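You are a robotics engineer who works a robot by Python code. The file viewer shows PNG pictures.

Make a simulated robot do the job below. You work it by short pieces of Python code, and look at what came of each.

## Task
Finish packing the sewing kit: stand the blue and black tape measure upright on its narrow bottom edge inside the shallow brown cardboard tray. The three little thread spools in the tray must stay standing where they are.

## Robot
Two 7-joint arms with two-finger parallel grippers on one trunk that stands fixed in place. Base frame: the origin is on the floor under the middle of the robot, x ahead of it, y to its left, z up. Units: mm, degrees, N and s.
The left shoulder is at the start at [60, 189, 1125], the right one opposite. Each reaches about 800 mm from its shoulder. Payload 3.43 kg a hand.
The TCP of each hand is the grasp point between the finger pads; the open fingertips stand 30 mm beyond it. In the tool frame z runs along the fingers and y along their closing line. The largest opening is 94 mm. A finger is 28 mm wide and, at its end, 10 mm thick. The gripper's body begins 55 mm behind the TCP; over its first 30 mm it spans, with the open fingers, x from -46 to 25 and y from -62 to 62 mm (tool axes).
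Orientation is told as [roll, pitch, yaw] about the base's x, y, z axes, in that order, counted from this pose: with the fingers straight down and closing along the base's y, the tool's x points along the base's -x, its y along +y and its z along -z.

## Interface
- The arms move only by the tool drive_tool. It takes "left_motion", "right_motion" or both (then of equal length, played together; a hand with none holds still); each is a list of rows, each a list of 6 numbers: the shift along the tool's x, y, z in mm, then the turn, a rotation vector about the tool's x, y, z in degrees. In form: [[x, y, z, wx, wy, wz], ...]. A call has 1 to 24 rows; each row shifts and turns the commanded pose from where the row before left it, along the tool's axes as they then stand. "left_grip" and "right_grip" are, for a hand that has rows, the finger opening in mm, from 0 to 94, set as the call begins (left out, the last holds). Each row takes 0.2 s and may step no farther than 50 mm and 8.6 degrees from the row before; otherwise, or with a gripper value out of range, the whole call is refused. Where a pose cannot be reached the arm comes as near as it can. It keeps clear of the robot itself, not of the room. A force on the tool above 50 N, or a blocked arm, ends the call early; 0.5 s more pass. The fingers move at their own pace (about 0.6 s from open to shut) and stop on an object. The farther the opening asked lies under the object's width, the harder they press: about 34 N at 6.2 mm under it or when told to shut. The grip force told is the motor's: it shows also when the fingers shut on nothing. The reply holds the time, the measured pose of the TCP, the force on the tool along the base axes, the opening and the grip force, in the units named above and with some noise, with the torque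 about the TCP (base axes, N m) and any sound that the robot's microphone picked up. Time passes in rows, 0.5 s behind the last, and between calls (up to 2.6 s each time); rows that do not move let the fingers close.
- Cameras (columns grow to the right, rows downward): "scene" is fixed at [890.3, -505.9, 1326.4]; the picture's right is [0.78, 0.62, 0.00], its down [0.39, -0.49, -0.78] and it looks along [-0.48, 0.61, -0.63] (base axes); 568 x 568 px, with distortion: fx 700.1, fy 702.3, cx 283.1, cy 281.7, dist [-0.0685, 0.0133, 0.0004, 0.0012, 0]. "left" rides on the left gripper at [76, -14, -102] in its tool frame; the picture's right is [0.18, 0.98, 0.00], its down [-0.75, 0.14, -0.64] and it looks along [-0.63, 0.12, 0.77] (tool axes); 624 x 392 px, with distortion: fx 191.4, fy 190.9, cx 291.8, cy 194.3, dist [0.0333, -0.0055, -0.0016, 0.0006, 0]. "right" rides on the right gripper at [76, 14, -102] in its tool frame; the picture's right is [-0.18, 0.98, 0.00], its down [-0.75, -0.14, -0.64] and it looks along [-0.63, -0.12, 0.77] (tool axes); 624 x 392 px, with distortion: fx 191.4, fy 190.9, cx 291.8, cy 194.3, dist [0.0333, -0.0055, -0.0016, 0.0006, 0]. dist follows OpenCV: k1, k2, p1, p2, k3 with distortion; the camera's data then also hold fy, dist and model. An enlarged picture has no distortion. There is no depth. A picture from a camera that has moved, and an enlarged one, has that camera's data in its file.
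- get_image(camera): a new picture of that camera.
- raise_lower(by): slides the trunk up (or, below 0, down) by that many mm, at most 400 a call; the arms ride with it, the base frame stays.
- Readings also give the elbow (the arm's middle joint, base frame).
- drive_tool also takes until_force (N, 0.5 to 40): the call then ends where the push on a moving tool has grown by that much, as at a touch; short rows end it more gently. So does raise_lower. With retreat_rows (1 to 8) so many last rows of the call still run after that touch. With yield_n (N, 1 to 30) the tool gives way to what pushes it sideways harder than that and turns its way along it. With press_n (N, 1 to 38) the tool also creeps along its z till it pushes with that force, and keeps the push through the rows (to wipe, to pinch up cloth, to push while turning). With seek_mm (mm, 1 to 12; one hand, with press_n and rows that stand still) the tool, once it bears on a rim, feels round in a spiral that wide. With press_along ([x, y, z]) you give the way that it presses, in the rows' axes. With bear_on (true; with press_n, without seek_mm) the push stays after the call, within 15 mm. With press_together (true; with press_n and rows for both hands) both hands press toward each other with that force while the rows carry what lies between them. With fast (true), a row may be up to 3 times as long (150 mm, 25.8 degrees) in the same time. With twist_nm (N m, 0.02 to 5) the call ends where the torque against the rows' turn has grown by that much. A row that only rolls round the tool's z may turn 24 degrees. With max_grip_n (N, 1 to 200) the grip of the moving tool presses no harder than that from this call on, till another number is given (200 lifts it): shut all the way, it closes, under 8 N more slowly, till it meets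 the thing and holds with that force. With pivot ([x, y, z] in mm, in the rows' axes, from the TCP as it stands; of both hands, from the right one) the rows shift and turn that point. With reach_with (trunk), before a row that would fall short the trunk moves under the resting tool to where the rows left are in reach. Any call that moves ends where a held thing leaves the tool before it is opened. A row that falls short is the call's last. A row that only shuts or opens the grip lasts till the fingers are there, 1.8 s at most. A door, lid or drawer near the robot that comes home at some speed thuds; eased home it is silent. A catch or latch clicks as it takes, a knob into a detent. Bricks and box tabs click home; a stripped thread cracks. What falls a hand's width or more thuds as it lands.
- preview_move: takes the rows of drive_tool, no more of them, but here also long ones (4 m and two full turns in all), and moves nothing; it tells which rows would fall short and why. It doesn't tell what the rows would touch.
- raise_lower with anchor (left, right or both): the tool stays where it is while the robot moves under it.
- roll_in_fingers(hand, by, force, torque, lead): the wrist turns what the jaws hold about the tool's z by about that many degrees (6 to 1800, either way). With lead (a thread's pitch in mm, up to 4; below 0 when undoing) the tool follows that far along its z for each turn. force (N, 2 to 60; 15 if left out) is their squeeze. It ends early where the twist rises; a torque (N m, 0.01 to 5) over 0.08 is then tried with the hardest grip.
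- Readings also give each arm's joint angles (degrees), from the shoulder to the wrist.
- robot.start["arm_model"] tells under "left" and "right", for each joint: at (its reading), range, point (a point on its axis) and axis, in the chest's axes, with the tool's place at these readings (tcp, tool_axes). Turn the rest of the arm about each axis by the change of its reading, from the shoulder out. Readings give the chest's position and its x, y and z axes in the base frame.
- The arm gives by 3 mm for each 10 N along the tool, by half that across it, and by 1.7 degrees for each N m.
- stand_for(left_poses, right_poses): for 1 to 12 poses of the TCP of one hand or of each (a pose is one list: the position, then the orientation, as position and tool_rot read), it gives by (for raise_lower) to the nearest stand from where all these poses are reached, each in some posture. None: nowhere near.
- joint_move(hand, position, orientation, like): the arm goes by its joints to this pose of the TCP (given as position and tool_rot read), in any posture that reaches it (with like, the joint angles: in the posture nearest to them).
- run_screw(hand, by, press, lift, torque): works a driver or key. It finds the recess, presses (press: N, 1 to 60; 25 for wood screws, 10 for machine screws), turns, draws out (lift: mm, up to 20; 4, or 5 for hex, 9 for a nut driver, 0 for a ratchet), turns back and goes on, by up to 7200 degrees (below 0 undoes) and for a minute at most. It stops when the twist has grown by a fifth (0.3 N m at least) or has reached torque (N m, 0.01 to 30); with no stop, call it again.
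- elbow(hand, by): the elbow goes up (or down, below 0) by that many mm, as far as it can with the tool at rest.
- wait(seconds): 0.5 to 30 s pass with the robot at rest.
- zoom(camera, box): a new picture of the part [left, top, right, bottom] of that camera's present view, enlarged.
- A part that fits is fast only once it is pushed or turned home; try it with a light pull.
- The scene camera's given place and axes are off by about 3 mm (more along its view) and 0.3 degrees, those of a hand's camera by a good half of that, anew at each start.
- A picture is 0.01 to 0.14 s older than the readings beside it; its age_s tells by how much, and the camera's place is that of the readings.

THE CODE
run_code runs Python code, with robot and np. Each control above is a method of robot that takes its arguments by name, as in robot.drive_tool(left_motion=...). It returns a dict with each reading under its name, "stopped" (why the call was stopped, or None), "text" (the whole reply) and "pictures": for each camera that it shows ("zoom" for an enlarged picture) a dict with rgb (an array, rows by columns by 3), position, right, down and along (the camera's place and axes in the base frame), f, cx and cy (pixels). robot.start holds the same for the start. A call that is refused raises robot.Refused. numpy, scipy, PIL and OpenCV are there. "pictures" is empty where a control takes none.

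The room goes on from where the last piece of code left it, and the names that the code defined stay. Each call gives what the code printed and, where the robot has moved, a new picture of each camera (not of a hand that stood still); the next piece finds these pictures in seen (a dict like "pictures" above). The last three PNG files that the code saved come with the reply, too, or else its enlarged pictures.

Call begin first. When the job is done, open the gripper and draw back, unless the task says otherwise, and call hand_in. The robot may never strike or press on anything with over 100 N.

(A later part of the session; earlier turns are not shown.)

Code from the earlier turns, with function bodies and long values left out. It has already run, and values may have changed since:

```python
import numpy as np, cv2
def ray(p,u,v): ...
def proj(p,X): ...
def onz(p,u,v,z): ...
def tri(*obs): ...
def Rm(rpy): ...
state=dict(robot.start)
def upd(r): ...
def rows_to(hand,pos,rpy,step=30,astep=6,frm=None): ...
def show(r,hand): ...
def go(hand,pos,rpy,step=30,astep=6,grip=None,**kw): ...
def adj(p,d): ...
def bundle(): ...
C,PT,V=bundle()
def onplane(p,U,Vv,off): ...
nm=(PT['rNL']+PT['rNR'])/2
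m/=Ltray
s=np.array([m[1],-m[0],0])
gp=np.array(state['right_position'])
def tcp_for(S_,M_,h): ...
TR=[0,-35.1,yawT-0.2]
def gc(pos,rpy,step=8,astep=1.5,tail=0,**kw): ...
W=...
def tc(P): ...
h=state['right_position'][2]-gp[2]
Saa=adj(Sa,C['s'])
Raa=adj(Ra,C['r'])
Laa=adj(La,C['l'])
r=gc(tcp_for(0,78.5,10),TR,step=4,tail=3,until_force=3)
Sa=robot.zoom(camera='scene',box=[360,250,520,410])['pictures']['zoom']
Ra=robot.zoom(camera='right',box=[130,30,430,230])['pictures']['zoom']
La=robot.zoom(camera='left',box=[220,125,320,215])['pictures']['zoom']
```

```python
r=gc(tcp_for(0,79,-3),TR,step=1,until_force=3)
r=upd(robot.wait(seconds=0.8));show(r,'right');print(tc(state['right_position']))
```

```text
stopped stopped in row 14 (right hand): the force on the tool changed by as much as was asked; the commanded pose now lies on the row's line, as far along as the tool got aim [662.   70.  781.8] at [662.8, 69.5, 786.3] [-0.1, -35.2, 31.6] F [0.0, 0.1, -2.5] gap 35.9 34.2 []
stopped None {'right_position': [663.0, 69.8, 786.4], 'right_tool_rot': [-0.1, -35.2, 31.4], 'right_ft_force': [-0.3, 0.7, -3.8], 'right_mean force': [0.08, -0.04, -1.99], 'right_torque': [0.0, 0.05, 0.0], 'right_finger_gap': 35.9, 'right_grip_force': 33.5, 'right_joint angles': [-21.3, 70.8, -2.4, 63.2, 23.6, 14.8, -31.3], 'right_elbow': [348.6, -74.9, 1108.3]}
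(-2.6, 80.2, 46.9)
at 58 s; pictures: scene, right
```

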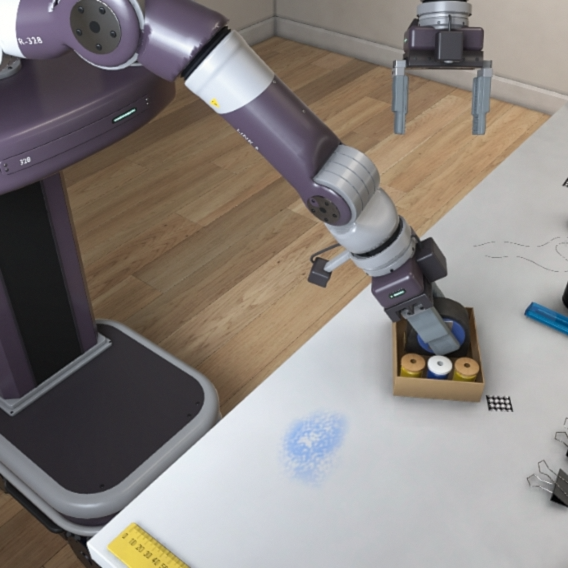

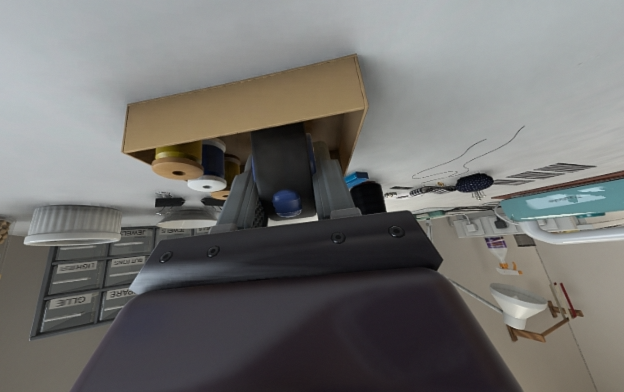

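```python
def rel(d,n=1,tail=0,**kw):
    v=Rm(state['right_tool_rot']).T@np.array(d,float)/n
    r=upd(robot.drive_tool(right_motion=[[float(x) for x in v]+[0,0,0]]*n+[[0]*6]*tail,**kw))
    print('stopped',r['stopped'],tc(r['right_position']),r['right_tool_rot'],'F',r.get('right_mean force',r['right_ft_force']),'gap',r['right_finger_gap'],r['right_grip_force']);return r
r=rel([0,0,-0.8],2,5)
if r['right_mean force'][2]<-1.2: r=rel([0,0,-0.6],2,5)
r=rel([0,0,0],1,4,right_grip=47)
Sa=robot.zoom(camera='scene',box=[360,250,520,410])['pictures']['zoom']
Ra=robot.zoom(camera='right',box=[130,30,430,230])['pictures']['zoom']
```

```text
stopped None (-3.1, 80.2, 46.9) [-0.2, -35.3, 31.5] F [0.82, 0.85, 0.19] gap 35.9 33.4
stopped None (-2.9, 80.4, 46.3) [0.0, -35.1, 31.7] F [-0.07, 0.12, 0.22] gap 47.0 0.1
at 61 s; pictures: scene, right, 140_zoom.png, 141_zoom.png
```

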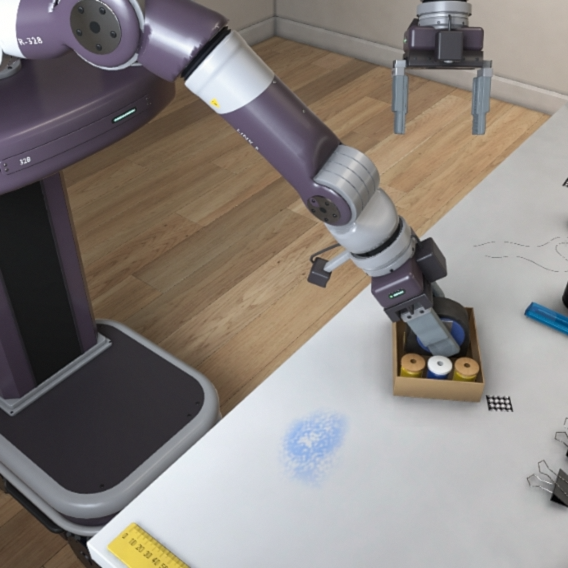

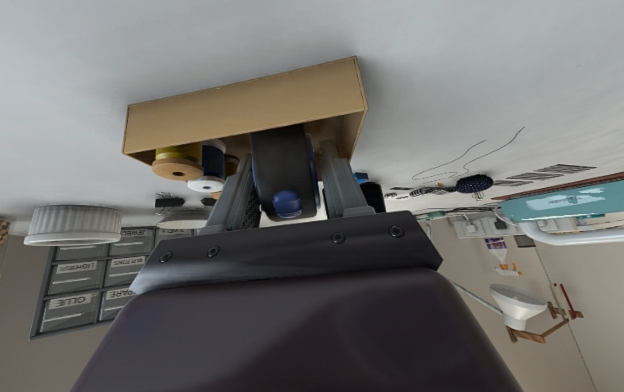

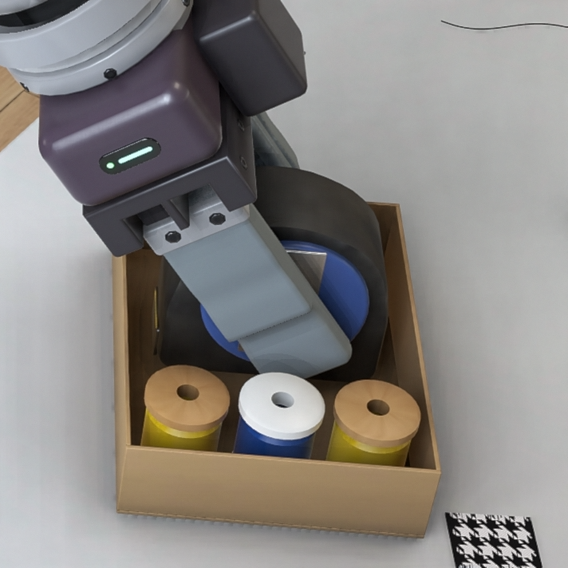

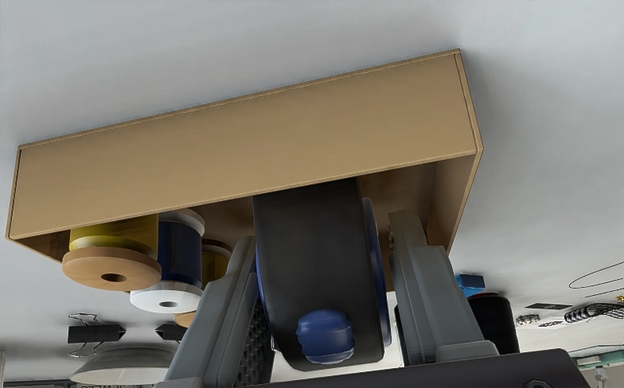

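```python
r=rel(-10*s+[0,0,30],10,1,until_force=2.5)
if not r['stopped']:
    r=rel(-25*s+[0,0,45],9,1,right_grip=60,until_force=3)
if not r['stopped']:
    r=rel(-50*s+[0,0,40],6,3,right_grip=90)
r=upd(robot.wait(seconds=2))
Sa=robot.zoom(camera='scene',box=[375,285,505,415])['pictures']['zoom']
Ra=robot.zoom(camera='right',box=[190,20,370,170])['pictures']['zoom']
La=robot.zoom(camera='left',box=[220,125,320,215])['pictures']['zoom']
```

```text
stopped None (-13.5, 80.2, 74.8) [0.0, -35.1, 31.6] F [-0.4, 0.1, 0.4] gap 47.0 0.1
stopped None (-38.2, 79.9, 119.3) [-0.1, -35.1, 31.6] F [-0.2, -0.6, -0.4] gap 60.0 0.0
stopped None (-90.2, 79.0, 160.5) [-0.1, -35.1, 31.7] F [-0.06, 0.01, 0.24] gap 90.0 0.1
at 70 s; pictures: scene, right, 147_zoom.png, 148_zoom.png, 149_zoom.png
```

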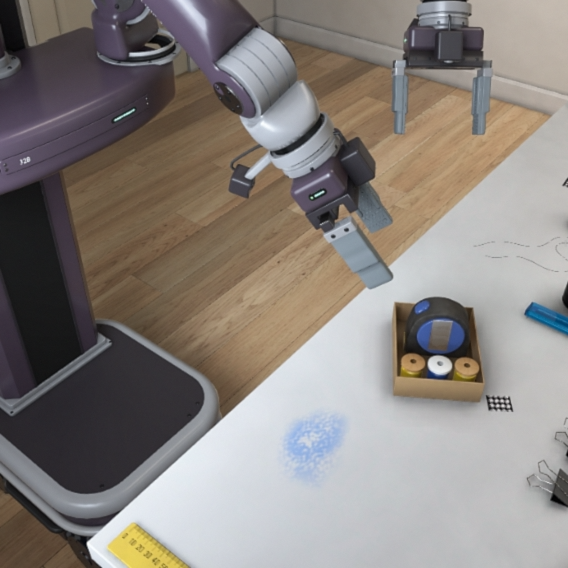

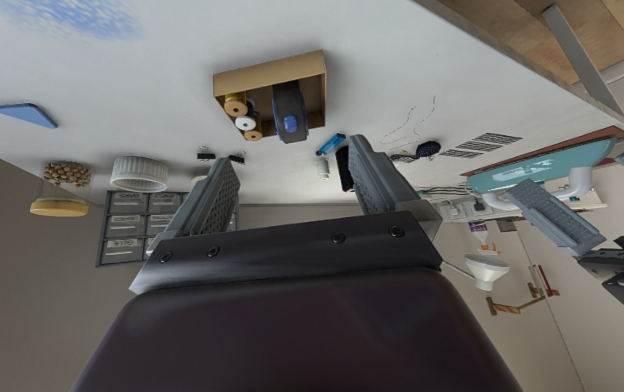

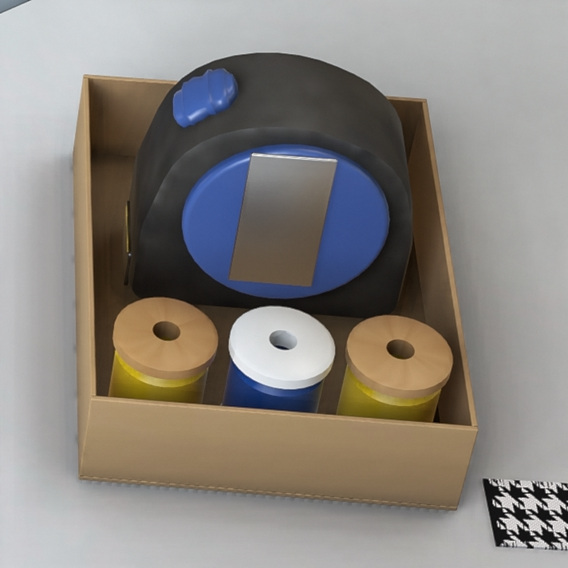

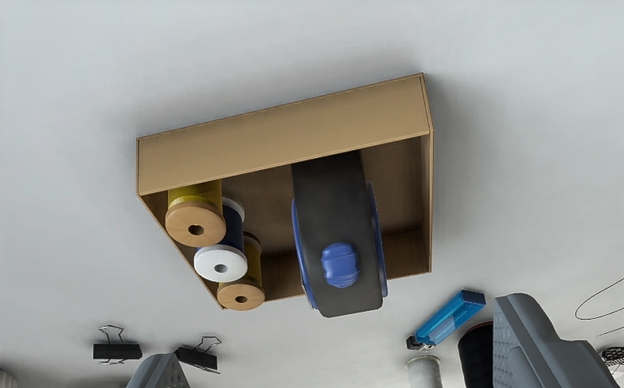

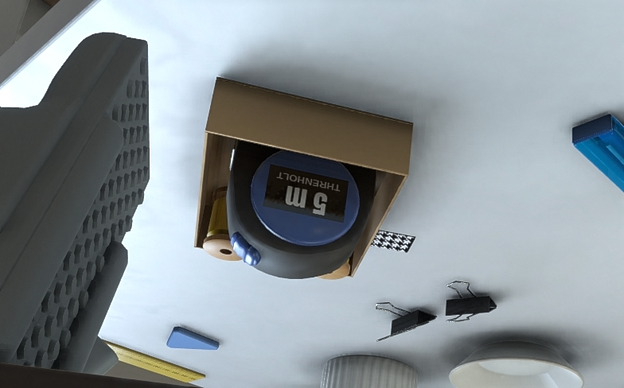

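Request:
hand_in()

```text
Handed in.
```

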